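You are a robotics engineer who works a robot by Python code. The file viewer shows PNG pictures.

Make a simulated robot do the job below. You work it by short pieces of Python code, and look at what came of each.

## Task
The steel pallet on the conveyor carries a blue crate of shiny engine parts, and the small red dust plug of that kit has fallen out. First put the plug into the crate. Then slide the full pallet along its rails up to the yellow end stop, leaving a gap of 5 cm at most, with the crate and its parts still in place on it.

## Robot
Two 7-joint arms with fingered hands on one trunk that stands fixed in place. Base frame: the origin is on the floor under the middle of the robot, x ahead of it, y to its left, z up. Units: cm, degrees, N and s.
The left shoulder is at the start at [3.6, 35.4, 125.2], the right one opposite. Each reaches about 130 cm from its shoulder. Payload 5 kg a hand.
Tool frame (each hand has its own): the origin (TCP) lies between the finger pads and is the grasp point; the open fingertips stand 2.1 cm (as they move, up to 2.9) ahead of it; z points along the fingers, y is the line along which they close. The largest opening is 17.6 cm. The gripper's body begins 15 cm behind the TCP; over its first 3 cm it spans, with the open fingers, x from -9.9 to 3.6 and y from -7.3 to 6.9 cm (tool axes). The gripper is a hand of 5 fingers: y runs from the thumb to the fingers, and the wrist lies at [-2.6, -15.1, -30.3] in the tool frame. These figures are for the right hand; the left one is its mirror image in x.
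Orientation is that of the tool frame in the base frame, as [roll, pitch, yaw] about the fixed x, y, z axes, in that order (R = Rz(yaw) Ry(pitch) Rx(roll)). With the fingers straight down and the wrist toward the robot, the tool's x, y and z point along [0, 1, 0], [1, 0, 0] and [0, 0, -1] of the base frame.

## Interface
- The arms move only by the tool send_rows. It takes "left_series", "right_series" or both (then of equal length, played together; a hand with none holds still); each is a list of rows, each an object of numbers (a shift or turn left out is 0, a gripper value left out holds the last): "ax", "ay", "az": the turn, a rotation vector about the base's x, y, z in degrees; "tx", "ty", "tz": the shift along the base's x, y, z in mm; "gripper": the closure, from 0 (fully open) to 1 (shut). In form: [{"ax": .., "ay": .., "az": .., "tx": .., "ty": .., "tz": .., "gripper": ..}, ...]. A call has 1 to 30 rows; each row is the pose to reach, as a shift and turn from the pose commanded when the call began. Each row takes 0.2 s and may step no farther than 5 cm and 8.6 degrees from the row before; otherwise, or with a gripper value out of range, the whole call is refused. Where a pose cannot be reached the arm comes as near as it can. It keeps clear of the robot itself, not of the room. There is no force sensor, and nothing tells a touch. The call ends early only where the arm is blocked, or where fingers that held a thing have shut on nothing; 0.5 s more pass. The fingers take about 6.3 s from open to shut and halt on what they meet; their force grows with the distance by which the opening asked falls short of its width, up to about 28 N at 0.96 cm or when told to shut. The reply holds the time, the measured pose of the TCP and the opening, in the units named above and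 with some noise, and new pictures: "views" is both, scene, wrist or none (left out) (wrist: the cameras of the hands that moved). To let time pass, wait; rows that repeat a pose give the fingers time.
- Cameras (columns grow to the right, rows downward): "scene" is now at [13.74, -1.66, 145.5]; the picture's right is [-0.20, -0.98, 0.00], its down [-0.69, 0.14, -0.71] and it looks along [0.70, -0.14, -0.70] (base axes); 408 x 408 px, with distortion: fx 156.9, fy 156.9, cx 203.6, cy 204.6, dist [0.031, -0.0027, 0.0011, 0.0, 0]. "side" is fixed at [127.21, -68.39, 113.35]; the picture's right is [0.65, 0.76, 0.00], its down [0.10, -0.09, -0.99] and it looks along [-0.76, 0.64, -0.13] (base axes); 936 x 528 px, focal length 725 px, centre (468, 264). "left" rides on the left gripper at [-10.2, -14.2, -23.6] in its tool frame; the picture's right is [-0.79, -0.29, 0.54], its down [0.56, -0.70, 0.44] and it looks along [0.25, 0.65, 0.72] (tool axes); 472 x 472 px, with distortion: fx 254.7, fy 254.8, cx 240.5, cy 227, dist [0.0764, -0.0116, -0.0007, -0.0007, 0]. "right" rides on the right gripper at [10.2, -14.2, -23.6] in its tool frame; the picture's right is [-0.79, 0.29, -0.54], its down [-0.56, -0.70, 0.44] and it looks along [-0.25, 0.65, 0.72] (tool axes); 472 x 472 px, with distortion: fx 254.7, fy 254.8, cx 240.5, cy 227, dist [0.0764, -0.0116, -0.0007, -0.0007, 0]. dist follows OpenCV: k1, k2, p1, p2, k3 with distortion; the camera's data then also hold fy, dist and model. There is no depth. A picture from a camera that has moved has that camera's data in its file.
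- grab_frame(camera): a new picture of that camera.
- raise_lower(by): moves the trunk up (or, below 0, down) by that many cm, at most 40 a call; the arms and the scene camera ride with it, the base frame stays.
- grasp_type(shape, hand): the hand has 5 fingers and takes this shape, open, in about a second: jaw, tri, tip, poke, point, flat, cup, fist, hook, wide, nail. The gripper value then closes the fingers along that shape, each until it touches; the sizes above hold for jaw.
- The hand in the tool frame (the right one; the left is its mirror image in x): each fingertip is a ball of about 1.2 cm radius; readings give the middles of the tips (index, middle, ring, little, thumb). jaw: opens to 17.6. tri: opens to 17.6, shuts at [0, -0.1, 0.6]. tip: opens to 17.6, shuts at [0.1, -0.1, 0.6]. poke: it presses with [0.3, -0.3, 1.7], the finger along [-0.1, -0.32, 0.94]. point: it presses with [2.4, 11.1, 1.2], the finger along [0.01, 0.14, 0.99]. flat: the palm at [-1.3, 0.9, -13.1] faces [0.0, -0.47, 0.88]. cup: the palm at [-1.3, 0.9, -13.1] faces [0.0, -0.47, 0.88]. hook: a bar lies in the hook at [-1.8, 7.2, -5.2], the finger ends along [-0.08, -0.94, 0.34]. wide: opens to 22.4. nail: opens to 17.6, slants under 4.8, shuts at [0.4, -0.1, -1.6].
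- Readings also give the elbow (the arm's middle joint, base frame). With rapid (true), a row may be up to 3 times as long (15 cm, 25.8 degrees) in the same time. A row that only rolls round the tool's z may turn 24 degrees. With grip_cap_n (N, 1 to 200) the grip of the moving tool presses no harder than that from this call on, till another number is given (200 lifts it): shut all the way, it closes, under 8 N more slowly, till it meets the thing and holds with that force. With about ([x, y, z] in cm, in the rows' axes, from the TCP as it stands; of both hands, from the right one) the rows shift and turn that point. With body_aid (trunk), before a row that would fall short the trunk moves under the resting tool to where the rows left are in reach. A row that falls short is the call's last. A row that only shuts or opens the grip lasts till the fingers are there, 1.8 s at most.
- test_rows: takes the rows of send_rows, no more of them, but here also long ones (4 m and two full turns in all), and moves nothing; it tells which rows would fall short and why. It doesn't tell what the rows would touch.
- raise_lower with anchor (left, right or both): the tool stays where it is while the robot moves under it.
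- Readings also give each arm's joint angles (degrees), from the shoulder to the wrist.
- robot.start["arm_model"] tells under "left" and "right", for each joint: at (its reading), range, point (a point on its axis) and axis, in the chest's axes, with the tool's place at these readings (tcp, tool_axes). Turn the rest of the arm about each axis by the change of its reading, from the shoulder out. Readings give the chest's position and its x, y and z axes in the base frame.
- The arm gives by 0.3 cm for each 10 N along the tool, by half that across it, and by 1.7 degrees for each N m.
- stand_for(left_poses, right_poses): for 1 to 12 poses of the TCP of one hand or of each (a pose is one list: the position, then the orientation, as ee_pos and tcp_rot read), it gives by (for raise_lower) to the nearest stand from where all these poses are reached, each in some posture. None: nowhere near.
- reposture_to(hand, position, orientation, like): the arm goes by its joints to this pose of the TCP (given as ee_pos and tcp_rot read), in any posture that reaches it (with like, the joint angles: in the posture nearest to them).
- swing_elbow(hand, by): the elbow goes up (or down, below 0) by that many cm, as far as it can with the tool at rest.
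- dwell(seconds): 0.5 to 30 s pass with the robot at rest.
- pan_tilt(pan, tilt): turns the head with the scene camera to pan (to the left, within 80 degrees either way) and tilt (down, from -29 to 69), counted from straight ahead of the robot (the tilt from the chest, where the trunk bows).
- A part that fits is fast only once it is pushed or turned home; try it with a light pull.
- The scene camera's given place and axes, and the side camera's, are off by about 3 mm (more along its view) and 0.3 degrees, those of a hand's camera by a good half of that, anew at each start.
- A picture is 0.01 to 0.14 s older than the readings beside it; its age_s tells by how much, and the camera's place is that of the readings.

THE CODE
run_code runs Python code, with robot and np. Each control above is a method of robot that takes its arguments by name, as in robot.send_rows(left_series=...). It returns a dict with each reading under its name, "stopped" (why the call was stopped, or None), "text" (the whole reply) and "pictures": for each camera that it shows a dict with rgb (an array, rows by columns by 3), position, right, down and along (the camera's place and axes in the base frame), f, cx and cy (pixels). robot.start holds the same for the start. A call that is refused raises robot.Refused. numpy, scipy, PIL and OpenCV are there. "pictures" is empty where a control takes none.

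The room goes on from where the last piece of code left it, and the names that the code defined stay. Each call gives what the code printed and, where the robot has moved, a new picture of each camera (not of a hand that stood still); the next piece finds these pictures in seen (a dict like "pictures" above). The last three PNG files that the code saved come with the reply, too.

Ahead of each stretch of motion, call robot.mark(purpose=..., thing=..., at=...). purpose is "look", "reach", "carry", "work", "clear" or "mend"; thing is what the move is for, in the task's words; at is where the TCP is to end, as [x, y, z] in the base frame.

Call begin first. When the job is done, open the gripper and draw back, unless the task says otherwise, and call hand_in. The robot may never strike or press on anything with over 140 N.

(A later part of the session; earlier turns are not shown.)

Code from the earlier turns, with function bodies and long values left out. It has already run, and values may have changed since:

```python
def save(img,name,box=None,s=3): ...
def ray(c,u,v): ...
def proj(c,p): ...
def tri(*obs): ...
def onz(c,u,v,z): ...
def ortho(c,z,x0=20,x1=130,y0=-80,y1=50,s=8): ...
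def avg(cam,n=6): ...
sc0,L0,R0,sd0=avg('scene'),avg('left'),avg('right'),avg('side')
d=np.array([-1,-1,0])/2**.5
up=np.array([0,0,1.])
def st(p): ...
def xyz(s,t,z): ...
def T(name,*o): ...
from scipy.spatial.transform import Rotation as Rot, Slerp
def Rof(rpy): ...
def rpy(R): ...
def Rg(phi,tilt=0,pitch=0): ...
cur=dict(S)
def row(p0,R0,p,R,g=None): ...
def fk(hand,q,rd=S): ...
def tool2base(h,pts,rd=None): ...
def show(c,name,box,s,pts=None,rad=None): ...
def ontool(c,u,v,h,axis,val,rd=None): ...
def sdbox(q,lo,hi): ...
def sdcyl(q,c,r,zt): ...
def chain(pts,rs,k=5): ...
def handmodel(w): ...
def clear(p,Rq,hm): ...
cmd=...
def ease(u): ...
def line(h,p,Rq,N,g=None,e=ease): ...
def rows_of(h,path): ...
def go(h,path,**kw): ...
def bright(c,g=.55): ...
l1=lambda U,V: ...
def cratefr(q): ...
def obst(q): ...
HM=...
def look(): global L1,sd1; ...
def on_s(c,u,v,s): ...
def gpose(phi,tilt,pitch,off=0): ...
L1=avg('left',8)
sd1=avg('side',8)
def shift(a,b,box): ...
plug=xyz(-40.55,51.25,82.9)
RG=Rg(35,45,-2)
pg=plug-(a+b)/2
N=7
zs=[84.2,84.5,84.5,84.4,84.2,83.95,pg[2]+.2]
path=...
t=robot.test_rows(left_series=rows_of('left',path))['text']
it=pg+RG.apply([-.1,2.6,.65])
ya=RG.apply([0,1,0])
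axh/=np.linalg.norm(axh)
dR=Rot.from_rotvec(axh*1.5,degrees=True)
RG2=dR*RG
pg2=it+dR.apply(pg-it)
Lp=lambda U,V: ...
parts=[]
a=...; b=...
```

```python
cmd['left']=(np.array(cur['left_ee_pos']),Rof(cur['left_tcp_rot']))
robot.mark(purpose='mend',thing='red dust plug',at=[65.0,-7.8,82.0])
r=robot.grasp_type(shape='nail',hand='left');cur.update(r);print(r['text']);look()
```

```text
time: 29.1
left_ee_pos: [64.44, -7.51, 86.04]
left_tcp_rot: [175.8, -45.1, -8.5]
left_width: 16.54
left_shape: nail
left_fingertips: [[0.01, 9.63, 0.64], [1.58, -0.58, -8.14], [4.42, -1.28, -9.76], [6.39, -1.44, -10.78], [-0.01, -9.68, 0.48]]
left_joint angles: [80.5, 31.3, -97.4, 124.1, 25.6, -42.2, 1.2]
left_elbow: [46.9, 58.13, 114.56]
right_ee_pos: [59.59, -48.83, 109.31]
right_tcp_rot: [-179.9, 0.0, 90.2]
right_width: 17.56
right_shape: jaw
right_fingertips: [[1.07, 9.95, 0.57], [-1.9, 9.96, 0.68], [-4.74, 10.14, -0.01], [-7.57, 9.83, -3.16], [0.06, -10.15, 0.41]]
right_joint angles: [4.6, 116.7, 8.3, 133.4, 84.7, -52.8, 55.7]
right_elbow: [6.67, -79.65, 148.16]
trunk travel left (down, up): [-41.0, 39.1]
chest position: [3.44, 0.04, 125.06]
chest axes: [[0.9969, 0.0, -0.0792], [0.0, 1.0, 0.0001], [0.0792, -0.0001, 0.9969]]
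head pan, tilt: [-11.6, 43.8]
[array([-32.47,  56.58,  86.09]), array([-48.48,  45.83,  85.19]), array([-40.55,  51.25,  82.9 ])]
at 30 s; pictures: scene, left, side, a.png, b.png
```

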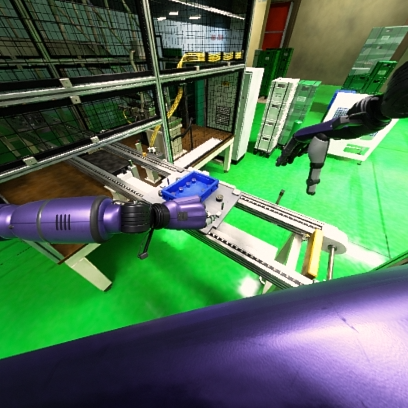

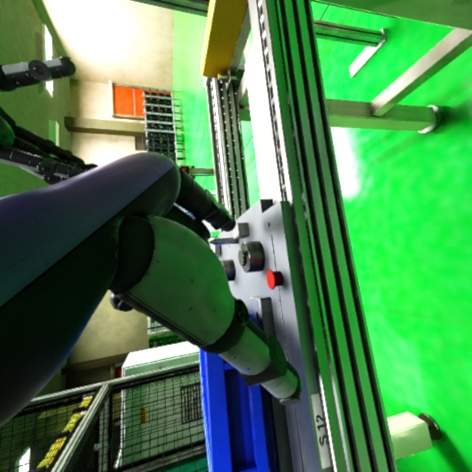

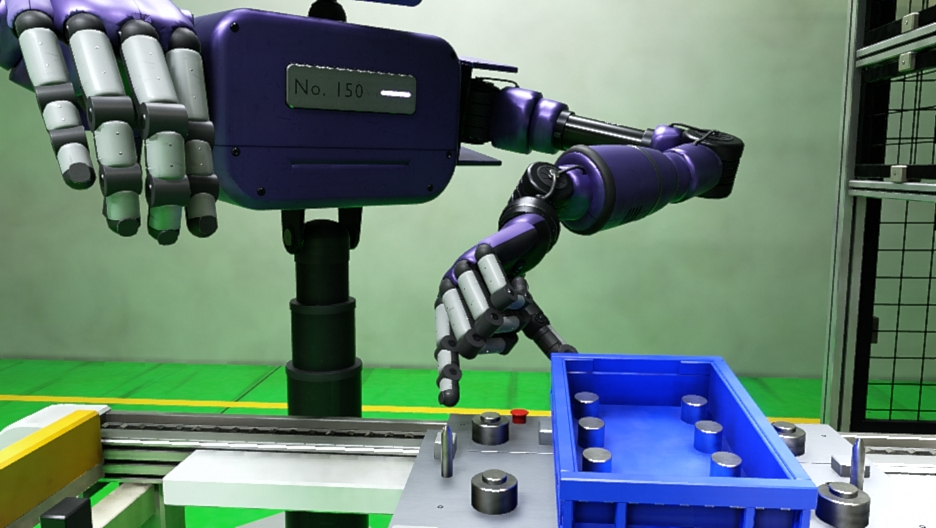

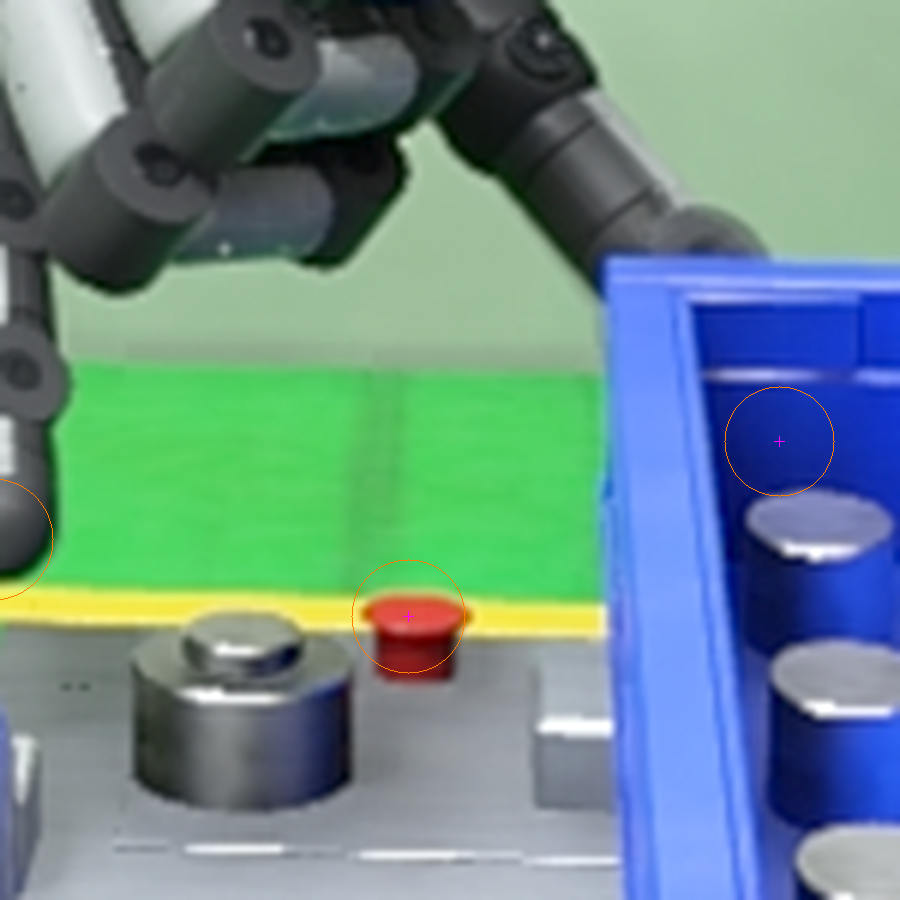

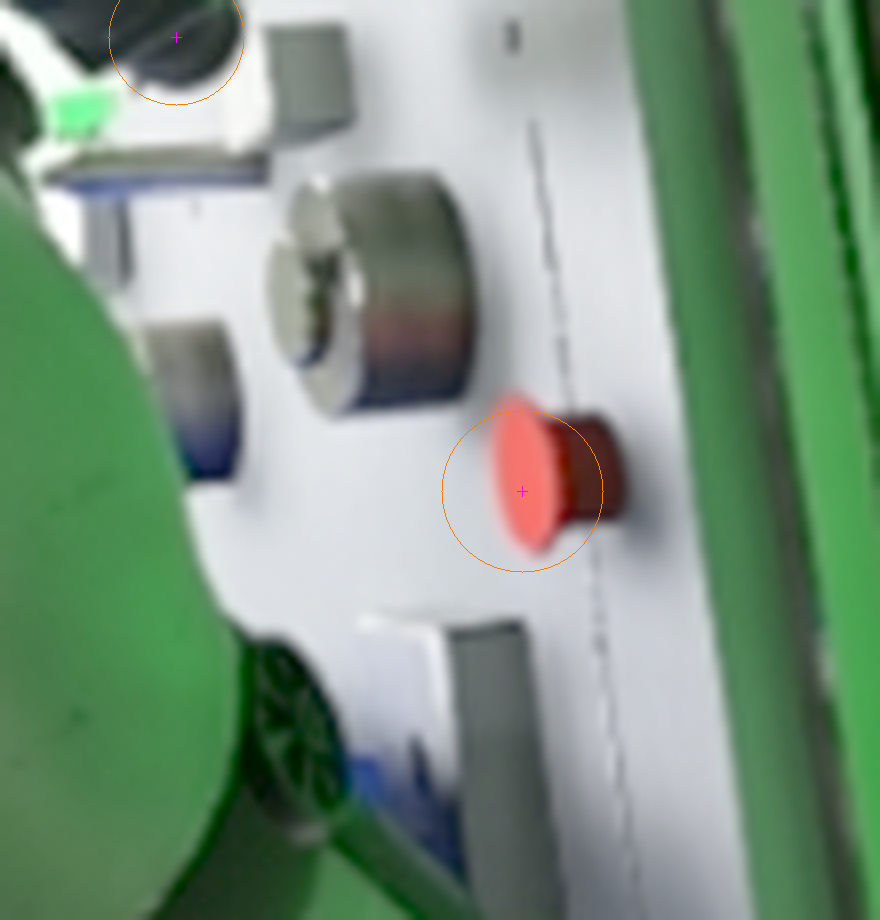

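```python
T('plug',(sd1,450+416/6,310+614/6),(L1,205+526/8,220+473/8))
for z in (82.85,82.95):print(st(onz(L1,205+526/8,220+473/8,z)))
plug=xyz(-40.35,51.4,82.9)
RG=Rg(22,16,0);p1=plug.copy();p1[2]=86.3
path=line('left',p1,RG,24,.8)
for p,Rq,g in path[3::5]:print(clear(p,Rq,HM)[:2])
t=robot.test_rows(left_series=rows_of('left',path))['text'];print(t)
if t.startswith('every'):
    robot.mark(purpose='reach',thing='red dust plug',at=[round(plug[0],1),round(plug[1],1),82.0])
    go('left',path+[path[-1]]);look()
    sc1=avg('scene',4);show(bright(sc1,.8),'c.png',(160,185,230,245),12,np.vstack([tool2base('left',cur['left_fingertips'])[[0,4]],plug]),1.2)
```

```text
plug [64.74 -7.47 82.89] [-40.5   51.06  82.89] [0.2, 0.2]
[-40.29  51.15  82.85]
[-40.29  50.91  82.95]
[(1.53, 'index-boss'), (2.51, 'thumb-crate')]
[(1.54, 'index-boss'), (2.27, 'thumb-crate')]
[(1.6, 'index-boss'), (1.95, 'thumb-crate')]
[(1.67, 'thumb-crate'), (1.7, 'index-boss')]
[(1.55, 'thumb-crate'), (1.75, 'index-boss')]
every row is in reach
left fingertips at the last pose, as now bent (base frame): [[61.2, -16.9, 85.9], [64.5, -7.0, 94.7], [66.8, -7.3, 96.9], [68.4, -7.7, 98.5], [69.0, 1.5, 86.0]]
time: 37.3
left_ee_pos: [64.92, -7.7, 86.34]
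left_tcp_rot: [-179.8, -16.1, -23.1]
left_width: 3.69
left_shape: nail
left_fingertips: [[-0.36, 3.14, -1.55], [1.61, -0.66, -8.37], [4.42, -1.28, -9.76], [6.39, -1.44, -10.78], [-0.34, -3.17, -1.67]]
left_joint angles: [99.8, 22.5, -106.6, 101.7, 107.3, -36.9, -49.5]
left_elbow: [51.04, 51.3, 129.01]
left joints allow a turn about the tool's z of: [150.0, -10.0]
chest position: [3.36, -0.1, 125.08]
chest axes: [[0.9968, 0.0, -0.0797], [0.0, 1.0, 0.0001], [0.0797, -0.0001, 0.9968]] 
stopped None
aim [64.88 -7.81 86.3 ] [180. -16. -23.] err [0.04 0.11 0.04] [ 0.14 -0.17 -0.04]
[array([-37.25,  51.81,  87.72]), array([-43.1 ,  49.43,  87.86]), array([-40.35,  51.4 ,  82.9 ])]
at 37 s; pictures: scene, left, side, a.png, b.png, c.png
```

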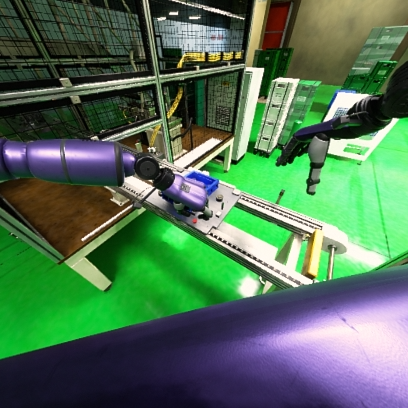

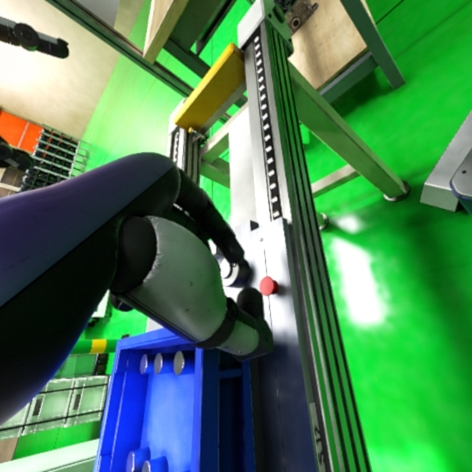

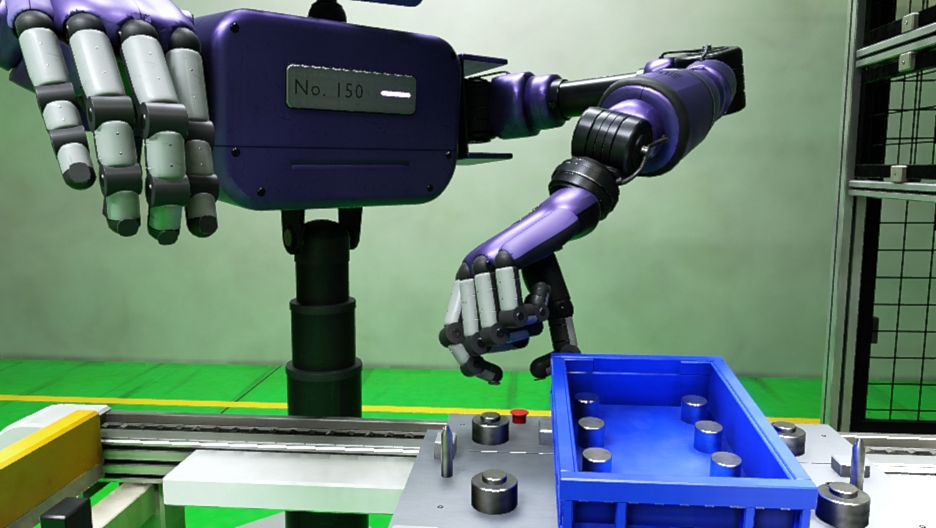

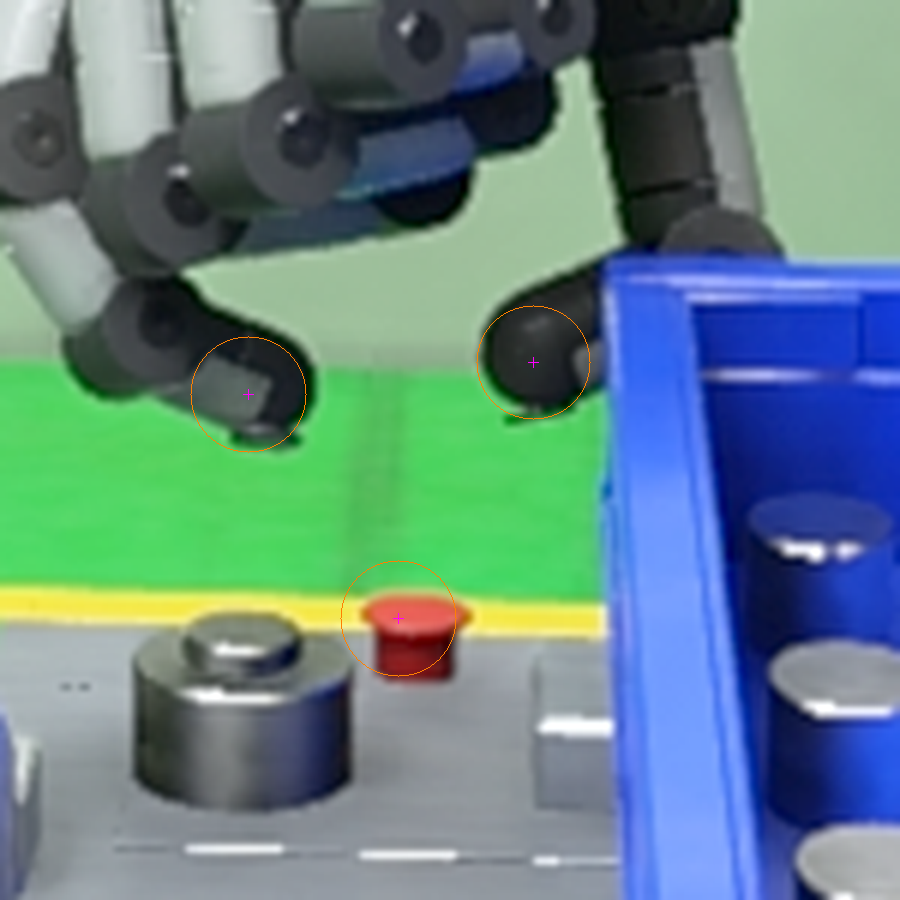

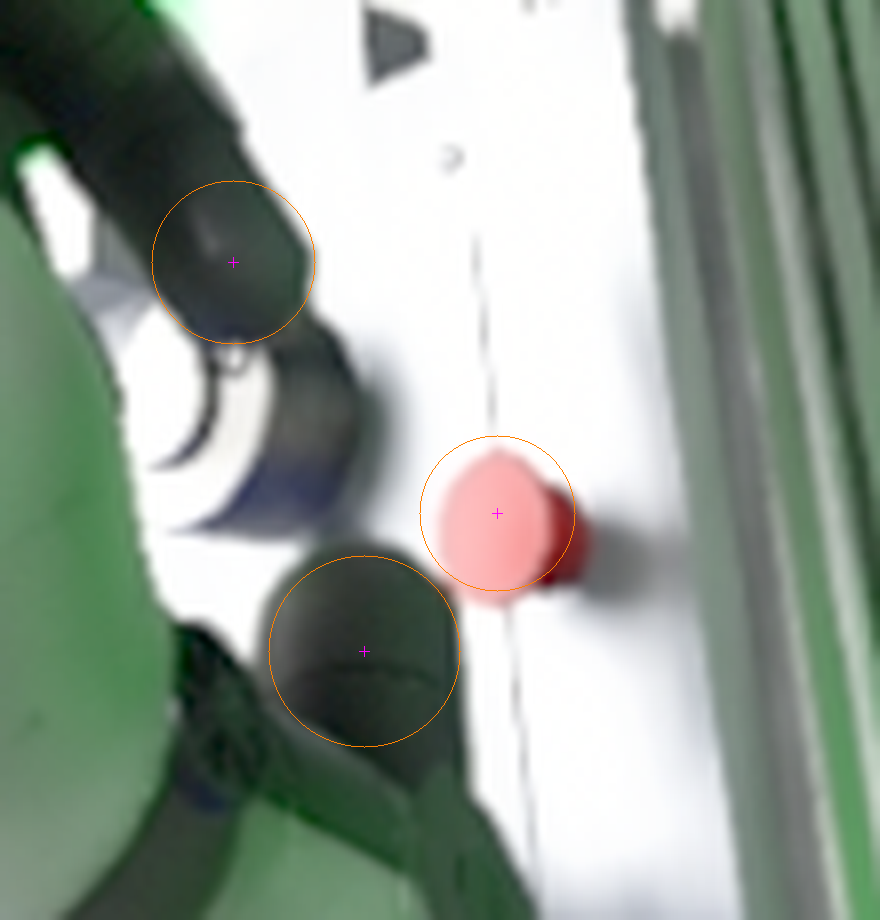

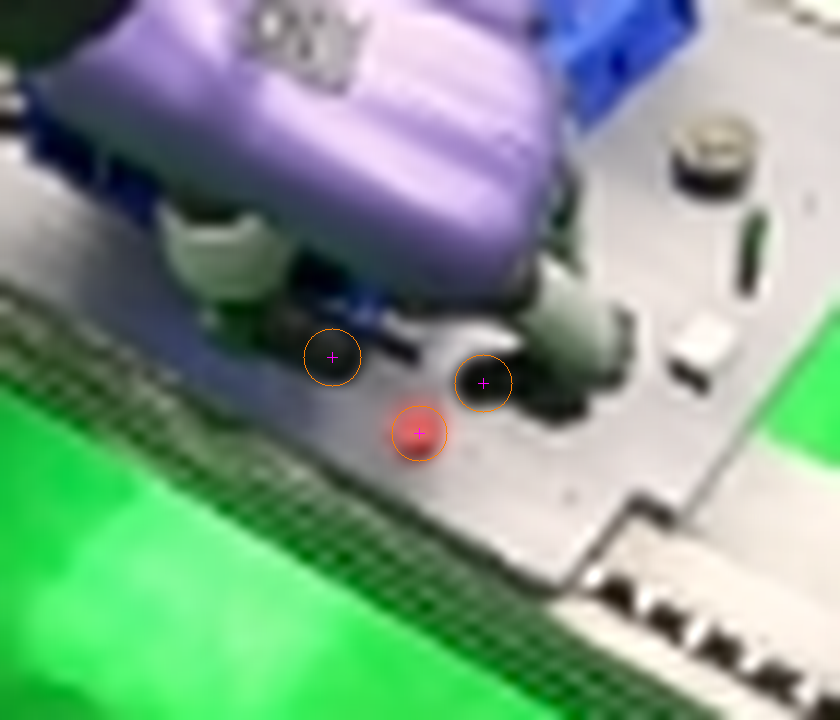

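```python
for z in (82.75,82.9):print(st(onz(L1,205+496/8,220+528/8,z)))
T('plug',(sd1,450+416/6,310+614/6),(L1,205+496/8,220+528/8),(sc1,160+418/12,185+429/12))
for nm,(U,V,x) in dict(iPIP=(10,135,-1.5),iDIP=(135,335,-.9),itip=(262,390,-.36),tIP=(705,268,-.4),ttip=(538,355,-.34),tMCP=(660,0,-.7),mPIP=(165,205,1.7),mDIP=(418,175,1.6),rPIP=(270,150,4.8),rDIP=(500,100,4.5),lPIP=(385,45,7.5),lDIP=(535,20,6.8)).items():
    print(nm,ontool(sd1,450+U/6,310+V/6,'left',0,x))
HM=dict(index=chain([(-.36,3.14,-1.55),(-.9,5.8,-2.7),(-1.5,7.9,-6.6),(-1.5,5.1,-13.8)],[1.2,1.55,1.6,1.6]),
      thumb=chain([(-.34,-3.17,-1.67),(-.4,-6.9,-3.2),(-.7,-5.8,-8.6),(-2,-4.6,-17)],[1.25,1.8,2,2.3]),
      mid=chain([(1.6,-.6,-8.4),(1.6,.7,-5.4),(1.7,6.3,-5.1),(1.9,6.2,-13.8)],[1.2,1.5,1.7,1.6]),
      ring=chain([(4.4,-1.3,-9.8),(4.5,.2,-6.8),(4.8,5.5,-5.9),(4.9,5,-14)],[1.2,1.6,1.7,1.6]),
      lit=chain([(6.4,-1.4,-10.8),(6.8,0,-8.3),(7.5,3.5,-7.6),(8,3.5,-14.5)],[1.2,1.4,1.6,1.6]))
plug=xyz(-40.5,51.3,82.85)
def npose(phi,tilt,pitch=1,zc=82.8):
    Rq=Rg(phi,tilt,pitch);c=plug.copy();c[2]=zc;return c-Rq.apply([-.36,-.03,-1.6]),Rq
for tilt in(0,4,8,12,16):
    for phi in(10,15,20,25,30):print(tilt,phi,clear(*npose(phi,tilt,-1),HM)[:4])
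```

```text
[-40.51  51.58  82.75]
[-40.55  51.46  82.9 ]
plug [65.08 -7.68 82.99] [-40.59  51.45  82.99] [0.12, 0.06, 0.11]
iPIP [-1.5  7.4 -7.3]
iDIP [-0.9  5.3 -3. ]
itip [-0.4  2.9 -1.6]
tIP [-0.4 -7.3 -3.3]
ttip [-0.3 -3.3 -1.8]
tMCP [-0.7 -7.  -9.1]
mPIP [ 1.7  5.2 -5.5]
mDIP [ 1.6 -0.2 -5.7]
rPIP [ 4.8  4.  -6.3]
rDIP [ 4.5 -1.  -7. ]
lPIP [ 7.5  2.4 -8.1]
lDIP [ 6.8 -1.  -8.4]
0 10 [(0.43, 'ring-crate'), (0.49, 'lit-crate'), (0.86, 'thumb-crate'), (1.05, 'ring-boss')]
0 15 [(-0.04, 'lit-crate'), (0.06, 'ring-crate'), (1.05, 'ring-boss'), (1.1, 'mid-boss')]
0 20 [(-0.57, 'lit-crate'), (-0.29, 'ring-crate'), (0.84, 'mid-boss'), (1.05, 'ring-boss')]
0 25 [(-0.99, 'lit-crate'), (-0.6, 'ring-crate'), (0.54, 'mid-boss'), (1.03, 'index-boss')]
0 30 [(-1.47, 'lit-crate'), (-0.84, 'ring-crate'), (0.33, 'mid-boss'), (0.57, 'index-boss')]
4 10 [(0.6, 'ring-crate'), (0.74, 'lit-crate'), (0.93, 'thumb-crate'), (1.4, 'ring-boss')]
4 15 [(0.26, 'lit-crate'), (0.29, 'ring-crate'), (1.31, 'thumb-crate'), (1.34, 'mid-boss')]
4 20 [(-0.2, 'lit-crate'), (0.01, 'ring-crate'), (1.1, 'mid-boss'), (1.4, 'ring-boss')]
4 25 [(-0.7, 'lit-crate'), (-0.24, 'ring-crate'), (0.79, 'mid-boss'), (1.09, 'index-boss')]
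4 30 [(-1.18, 'lit-crate'), (-0.51, 'ring-crate'), (0.53, 'mid-boss'), (0.64, 'index-boss')]
8 10 [(0.79, 'ring-crate'), (0.98, 'thumb-crate'), (1.0, 'lit-crate'), (1.74, 'ring-boss')]
8 15 [(0.53, 'ring-crate'), (0.55, 'lit-crate'), (1.34, 'thumb-crate'), (1.56, 'mid-boss')]
8 20 [(0.09, 'lit-crate'), (0.27, 'ring-crate'), (1.36, 'mid-boss'), (1.55, 'index-boss')]
8 25 [(-0.34, 'lit-crate'), (0.01, 'ring-crate'), (1.02, 'mid-boss'), (1.15, 'index-boss')]
8 30 [(-0.75, 'lit-crate'), (-0.24, 'ring-crate'), (0.7, 'index-boss'), (0.74, 'mid-boss')]
12 10 [(0.96, 'ring-crate'), (1.03, 'thumb-crate'), (1.24, 'lit-crate'), (2.02, 'mid-boss')]
12 15 [(0.73, 'ring-crate'), (0.82, 'lit-crate'), (1.36, 'thumb-crate'), (1.78, 'mid-boss')]
12 20 [(0.42, 'lit-crate'), (0.49, 'ring-crate'), (1.56, 'mid-boss'), (1.59, 'index-boss')]
12 25 [(-0.02, 'lit-crate'), (0.27, 'ring-crate'), (1.2, 'index-boss'), (1.26, 'mid-boss')]
12 30 [(-0.44, 'lit-crate'), (0.07, 'ring-crate'), (0.75, 'index-boss'), (0.95, 'mid-boss')]
16 10 [(1.07, 'thumb-crate'), (1.1, 'ring-crate'), (1.45, 'lit-crate'), (2.25, 'index-boss')]
16 15 [(0.9, 'ring-crate'), (1.09, 'lit-crate'), (1.39, 'thumb-crate'), (1.96, 'index-boss')]
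16 20 [(0.7, 'lit-crate'), (0.72, 'ring-crate'), (1.62, 'index-boss'), (1.71, 'thumb-crate')]
16 25 [(0.31, 'lit-crate'), (0.56, 'ring-crate'), (1.23, 'index-boss'), (1.5, 'mid-boss')]
16 30 [(-0.05, 'lit-crate'), (0.44, 'ring-crate'), (0.81, 'index-boss'), (1.16, 'mid-boss')]
at 37 s; pictures: none, as the robot has not moved
```

```python
HM=dict(index=chain([(-.36,3.14,-1.55),(-.9,5.5,-2.9),(-1.5,7.6,-7.2),(-1.5,5.1,-13.8)],[1.2,1.55,1.6,1.6]),
      thumb=chain([(-.34,-3.17,-1.67),(-.4,-7.1,-3.2),(-.7,-6.8,-9),(-2,-4.6,-17)],[1.25,1.8,2,2.3]),
      mid=chain([(1.6,-.6,-8.4),(1.6,0,-5.6),(1.7,5.5,-5.4),(1.9,6.2,-13.8)],[1.2,1.5,1.7,1.6]),
      ring=chain([(4.4,-1.3,-9.8),(4.5,-.8,-6.9),(4.8,4.2,-6.2),(4.9,5,-14)],[1.2,1.4,1.7,1.6]),
      lit=chain([(6.4,-1.4,-10.8),(6.8,-.8,-8.3),(7.5,2.6,-8),(8,3.5,-14.5)],[1.2,1.3,1.6,1.6]))
plug=xyz(-40.5,51.38,82.85)
pg,RG=npose(10,8,-1,82.78);print(pg,clear(pg,RG,HM)[:4],[st(pg+RG.apply(v)) for v in([-.36,3.14,-1.55],[-.34,-3.17,-1.67])])
N=10;p0,R0_=cmd['left'];sl=Slerp([0,1],Rot.concatenate([R0_,RG]));path=[]
for i in range(1,N+1):
    u=ease(min(1,i/6));p=p0+(pg-p0)*u;p[2]=p0[2]+(pg[2]-p0[2])*ease(i/N);path.append((p,sl(u),None));print(clear(p,sl(u),HM)[:1],p[2].round(2))
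t=robot.test_rows(left_series=rows_of('left',path))['text'];print(t)
if t.startswith('every'):
    go('left',path);look()
    sc1=avg('scene',4);show(bright(sc1,.8),'c.png',(160,185,230,245),12,np.vstack([tool2base('left',cur['left_fingertips'])[[0,4]],plug]),1.2)
```

```text
[65.41009358 -8.07290548 81.2464332 ] [(0.54, 'lit-crate'), (0.66, 'ring-crate'), (0.93, 'thumb-crate'), (1.92, 'mid-crate')] [array([-37.38,  51.93,  82.79]), array([-43.6 ,  50.85,  82.8 ])]
[(2.45, 'thumb-crate')] 86.16
[(2.14, 'thumb-crate')] 85.77
[(1.71, 'ring-crate')] 85.21
[(1.24, 'ring-crate')] 84.52
[(0.92, 'ring-crate')] 83.77
[(0.81, 'thumb-crate')] 83.03
[(0.75, 'thumb-crate')] 82.34
[(0.62, 'lit-crate')] 81.77
[(0.56, 'lit-crate')] 81.39
[(0.54, 'lit-crate')] 81.25
every row is in reach
left fingertips at the last pose, as now bent (base frame): [[63.3, -10.3, 82.8], [66.3, -7.6, 89.7], [68.7, -8.6, 91.5], [70.3, -9.5, 92.9], [66.9, -5.1, 82.9]]
time: 39.7
left_ee_pos: [65.42, -8.09, 81.36]
left_tcp_rot: [178.7, -8.0, -34.8]
left_width: 3.74
left_shape: nail
left_fingertips: [[-0.36, 3.14, -1.55], [1.51, -0.72, -8.33], [4.42, -1.28, -9.76], [6.39, -1.44, -10.78], [-0.34, -3.17, -1.67]]
left_joint angles: [90.4, 17.3, -100.2, 86.3, 120.3, -53.7, -72.2]
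left_elbow: [52.6, 46.82, 121.62]
left joints allow a turn about the tool's z of: [120.0, -30.0]
chest position: [3.39, -0.03, 125.22]
chest axes: [[0.9969, 0.0, -0.079], [0.0, 1.0, 0.0001], [0.079, -0.0001, 0.9969]] 
stopped None
aim [65.41 -8.07 81.25] [179.  -8. -35.] err [ 0.01 -0.02  0.11] [-0.24  0.17  0.16]
[array([-37.38,  51.96,  82.91]), array([-43.6 ,  50.86,  82.89]), array([-40.5 ,  51.38,  82.85])]
at 40 s; pictures: scene, left, side, a.png, b.png, c.png
```

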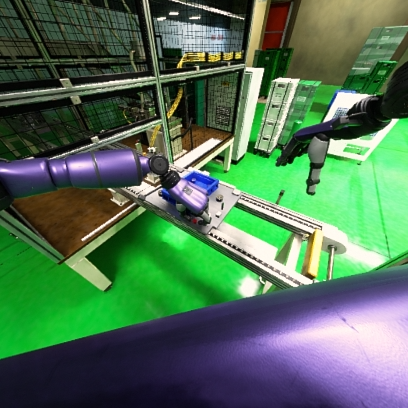

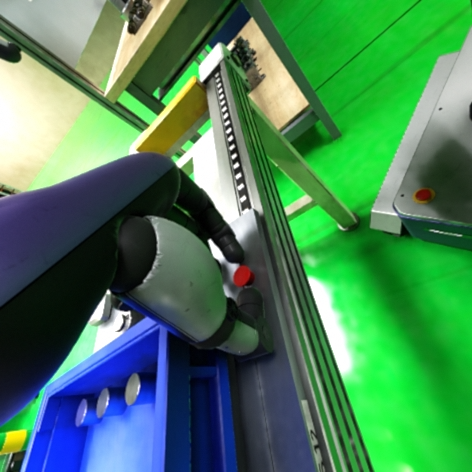

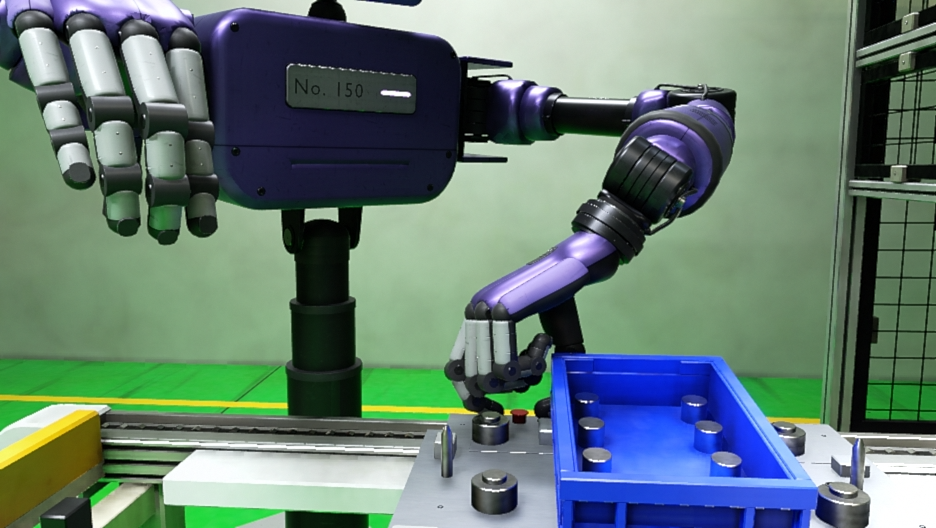

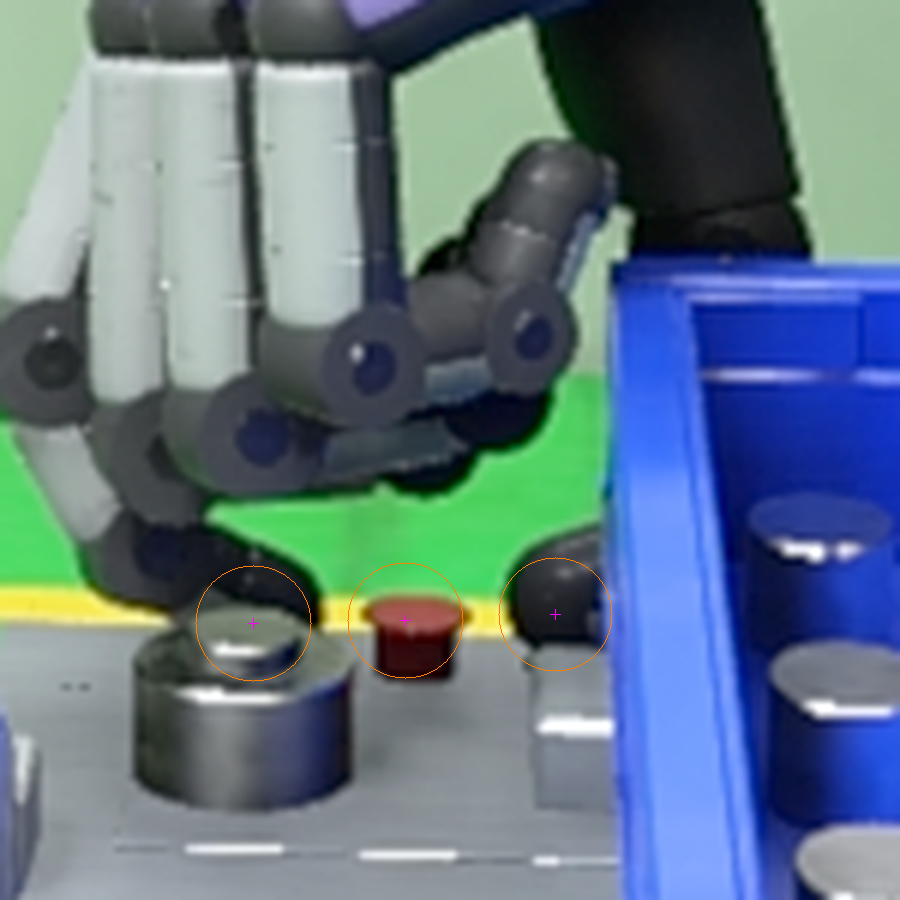

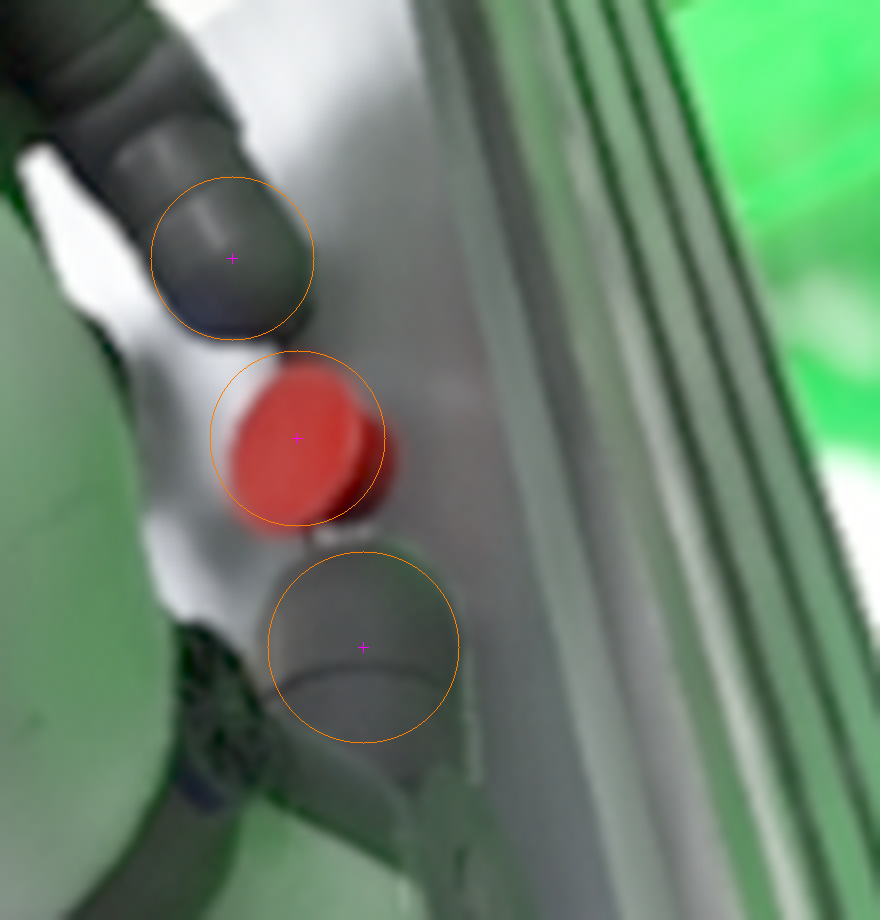

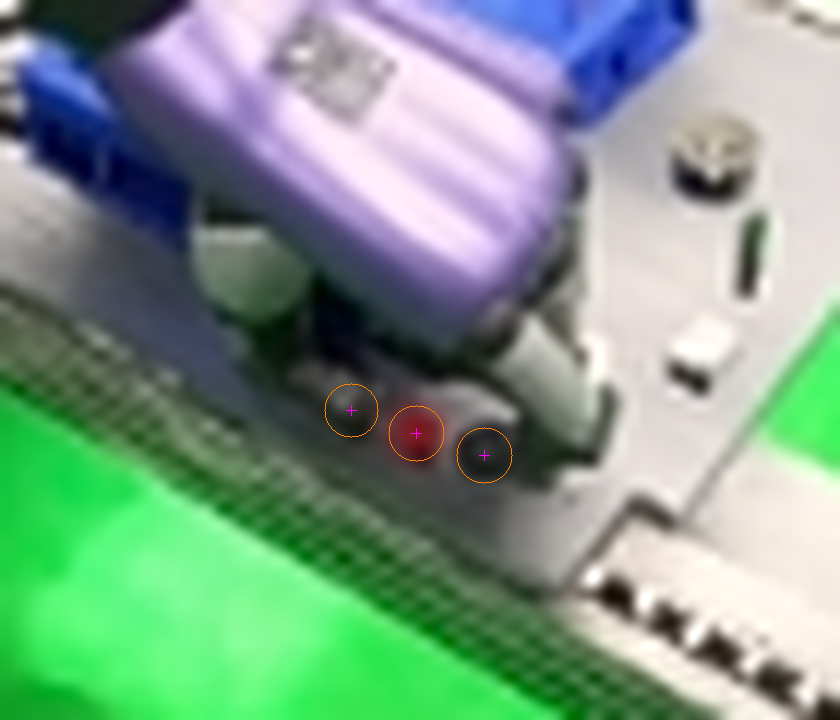

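```python
go('left',[(pg,RG,1.0)],grip_cap_n=5);look()
```

```text
time: 40.4
left_ee_pos: [65.44, -7.96, 81.25]
left_tcp_rot: [178.7, -8.0, -34.7]
left_width: 3.13
left_shape: nail
left_fingertips: [[-0.45, 2.65, -1.67], [1.53, -0.66, -9.63], [4.35, -1.2, -10.83], [6.4, -1.19, -11.77], [-0.3, -2.63, -1.74]]
left_joint angles: [90.4, 17.3, -100.2, 86.3, 120.2, -53.6, -72.2]
left_elbow: [52.27, 46.73, 121.62]
left joints allow a turn about the tool's z of: [120.0, -30.0]
chest position: [3.4, -0.03, 125.22]
chest axes: [[0.9969, 0.0, -0.0791], [0.0, 1.0, 0.0001], [0.0791, -0.0001, 0.9969]] 
stopped None
aim [65.41 -8.07 81.25] [179.  -8. -35.] err [0.03 0.11 0.  ] [-0.24  0.17  0.26]
[array([-37.95,  51.69,  82.9 ]), array([-43.18,  50.9 ,  82.87]), array([-40.5 ,  51.38,  82.85])]
at 40 s; pictures: scene, left, side, a.png, b.png
```

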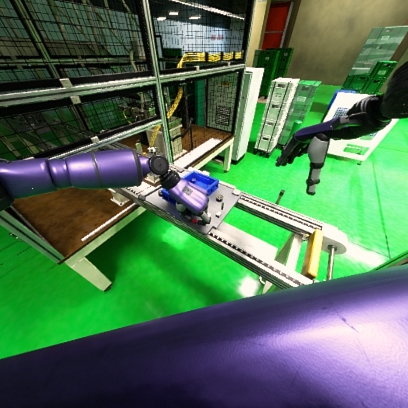

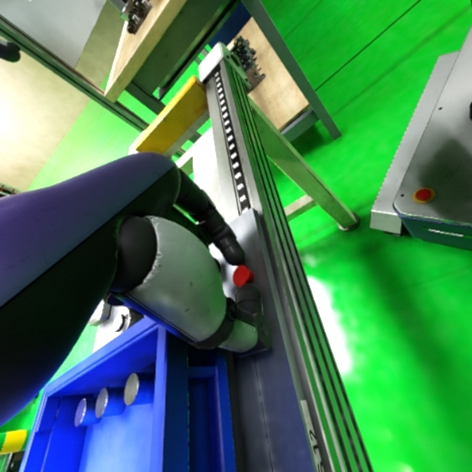

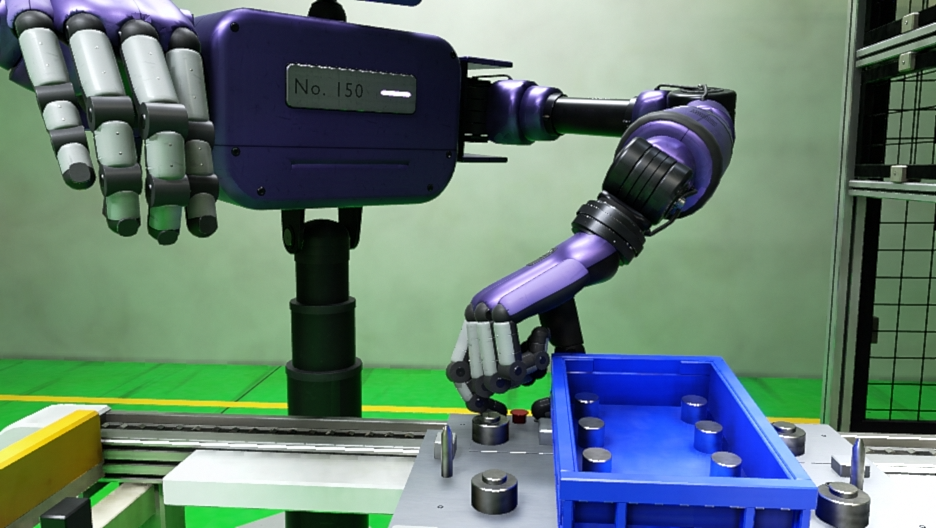

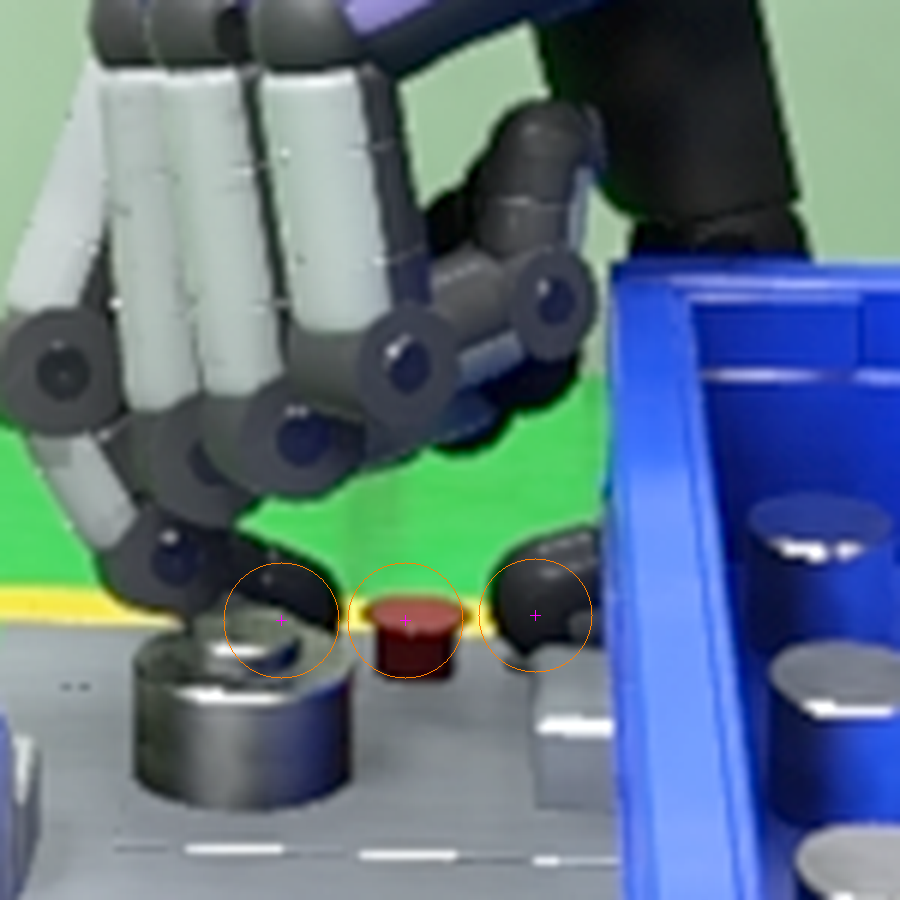

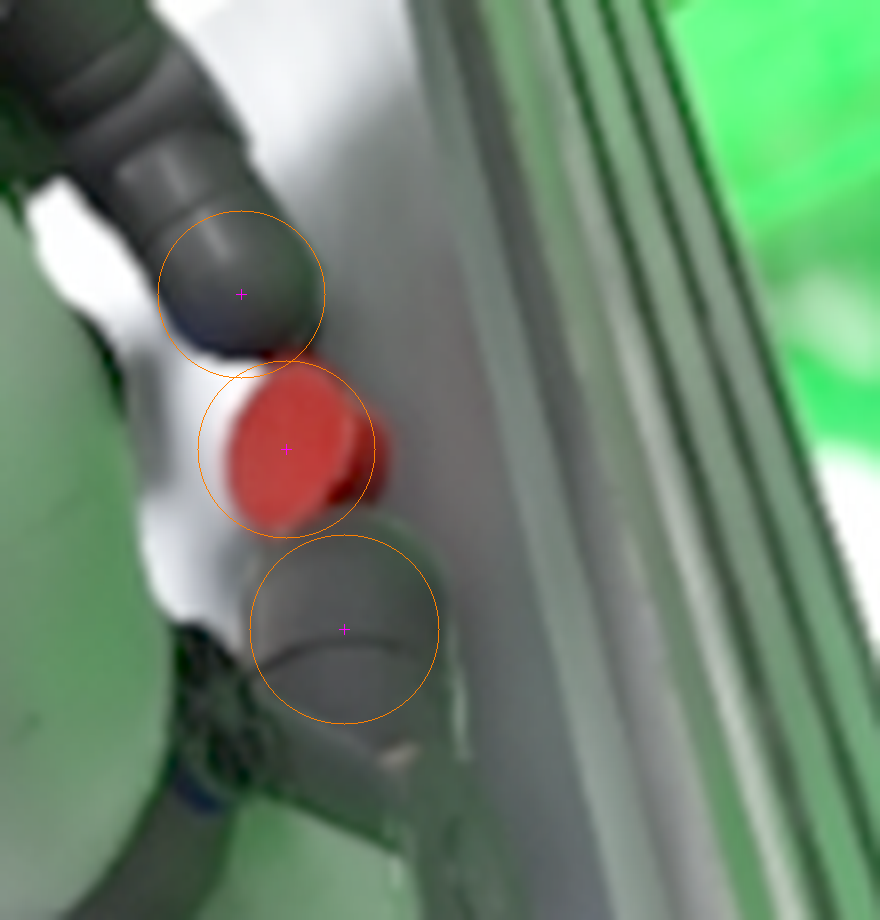

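```python
go('left',[(pg,RG,1.0)]*4,grip_cap_n=8);look()
```

```text
time: 41.7
left_ee_pos: [65.42, -7.96, 81.28]
left_tcp_rot: [178.7, -8.0, -34.8]
left_width: 2.19
left_shape: nail
left_fingertips: [[-0.41, 2.19, -1.65], [1.48, -0.49, -10.17], [4.42, -0.82, -11.37], [6.49, -1.01, -12.23], [-0.29, -2.47, -1.69]]
left_joint angles: [90.4, 17.3, -100.2, 86.3, 120.2, -53.7, -72.2]
left_elbow: [52.27, 46.73, 121.62]
left joints allow a turn about the tool's z of: [120.0, -30.0]
chest position: [3.39, -0.03, 125.22]
chest axes: [[0.9969, 0.0, -0.079], [0.0, 1.0, 0.0001], [0.079, -0.0001, 0.9969]] 
stopped None
aim [65.41 -8.07 81.25] [179.  -8. -35.] err [0.01 0.11 0.03] [-0.24  0.17  0.16]
[array([-38.4 ,  51.64,  82.91]), array([-43.01,  50.94,  82.86]), array([-40.5 ,  51.38,  82.85])]
at 42 s; pictures: scene, left, side, a.png, b.png
```

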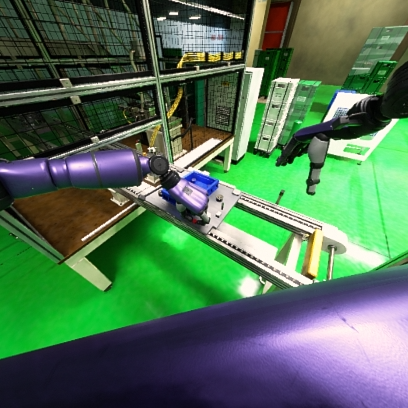

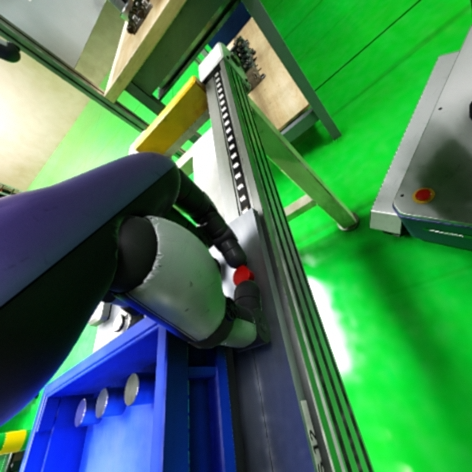

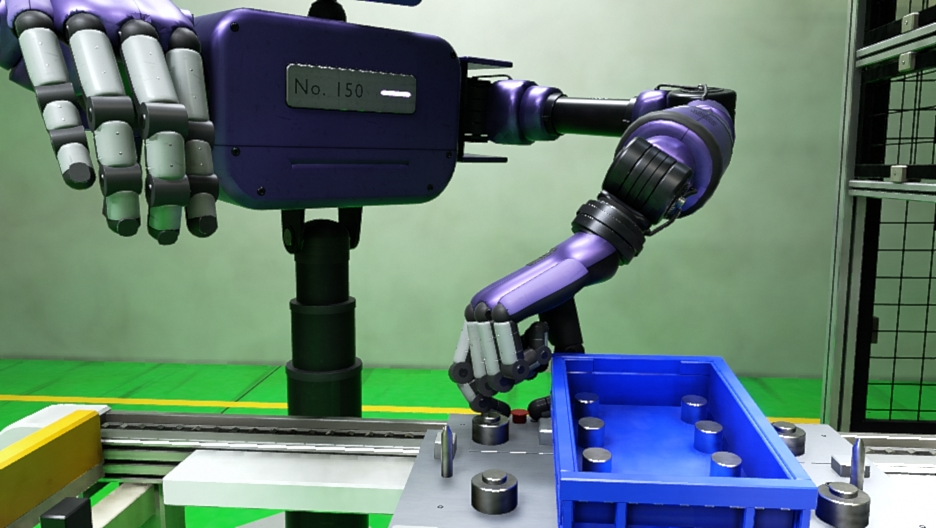

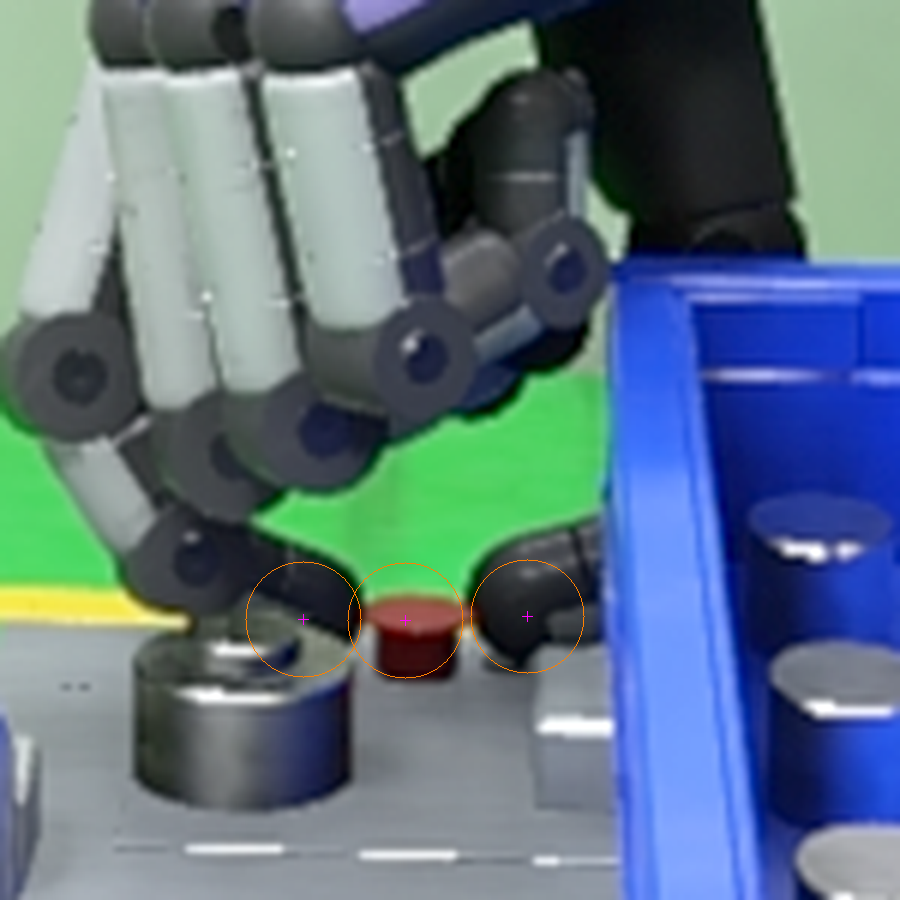

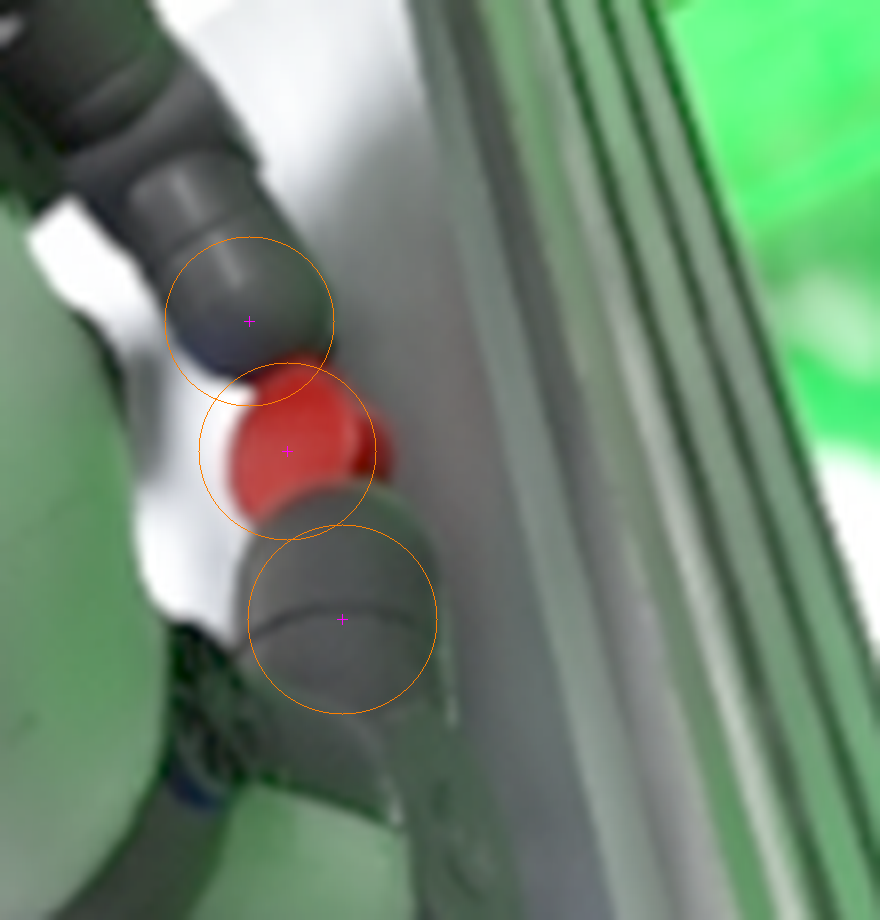

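```python
robot.mark(purpose='carry',thing='red dust plug',at=xyz(-54.5,70,84.5).round(1).tolist())
r=go('left',[(pg+up*z+d*z*.08,RG,None) for z in(.3,.9,1.7,2.5,3.1)])
if r['stopped']: cmd['left']=(np.array(cur['left_ee_pos']),Rof(cur['left_tcp_rot']))
look()
```

```text
time: 43.2
left_ee_pos: [65.24, -8.15, 84.55]
left_tcp_rot: [178.7, -8.1, -34.8]
left_width: 2.01
left_shape: nail
left_fingertips: [[-0.44, 2.19, -1.52], [1.48, -0.63, -9.65], [4.36, -1.01, -10.92], [6.35, -1.19, -11.98], [-0.29, -2.47, -1.69]]
left_joint angles: [92.7, 17.6, -99.5, 87.5, 121.2, -54.6, -70.7]
left_elbow: [52.3, 47.18, 123.49]
left joints allow a turn about the tool's z of: [120.0, -40.0]
chest position: [3.41, 0.01, 125.13]
chest axes: [[0.9968, 0.0, -0.0797], [0.0, 1.0, 0.0002], [0.0797, -0.0002, 0.9968]] 
stopped None
aim [65.23 -8.25 84.35] [179.  -8. -35.] err [0.01 0.1  0.2 ] [-0.3   0.09  0.16]
[array([-38.13,  51.63,  86.04]), array([-42.75,  50.94,  86.13]), array([-40.5 ,  51.38,  82.85])]
at 43 s; pictures: scene, left, side, a.png, b.png
```

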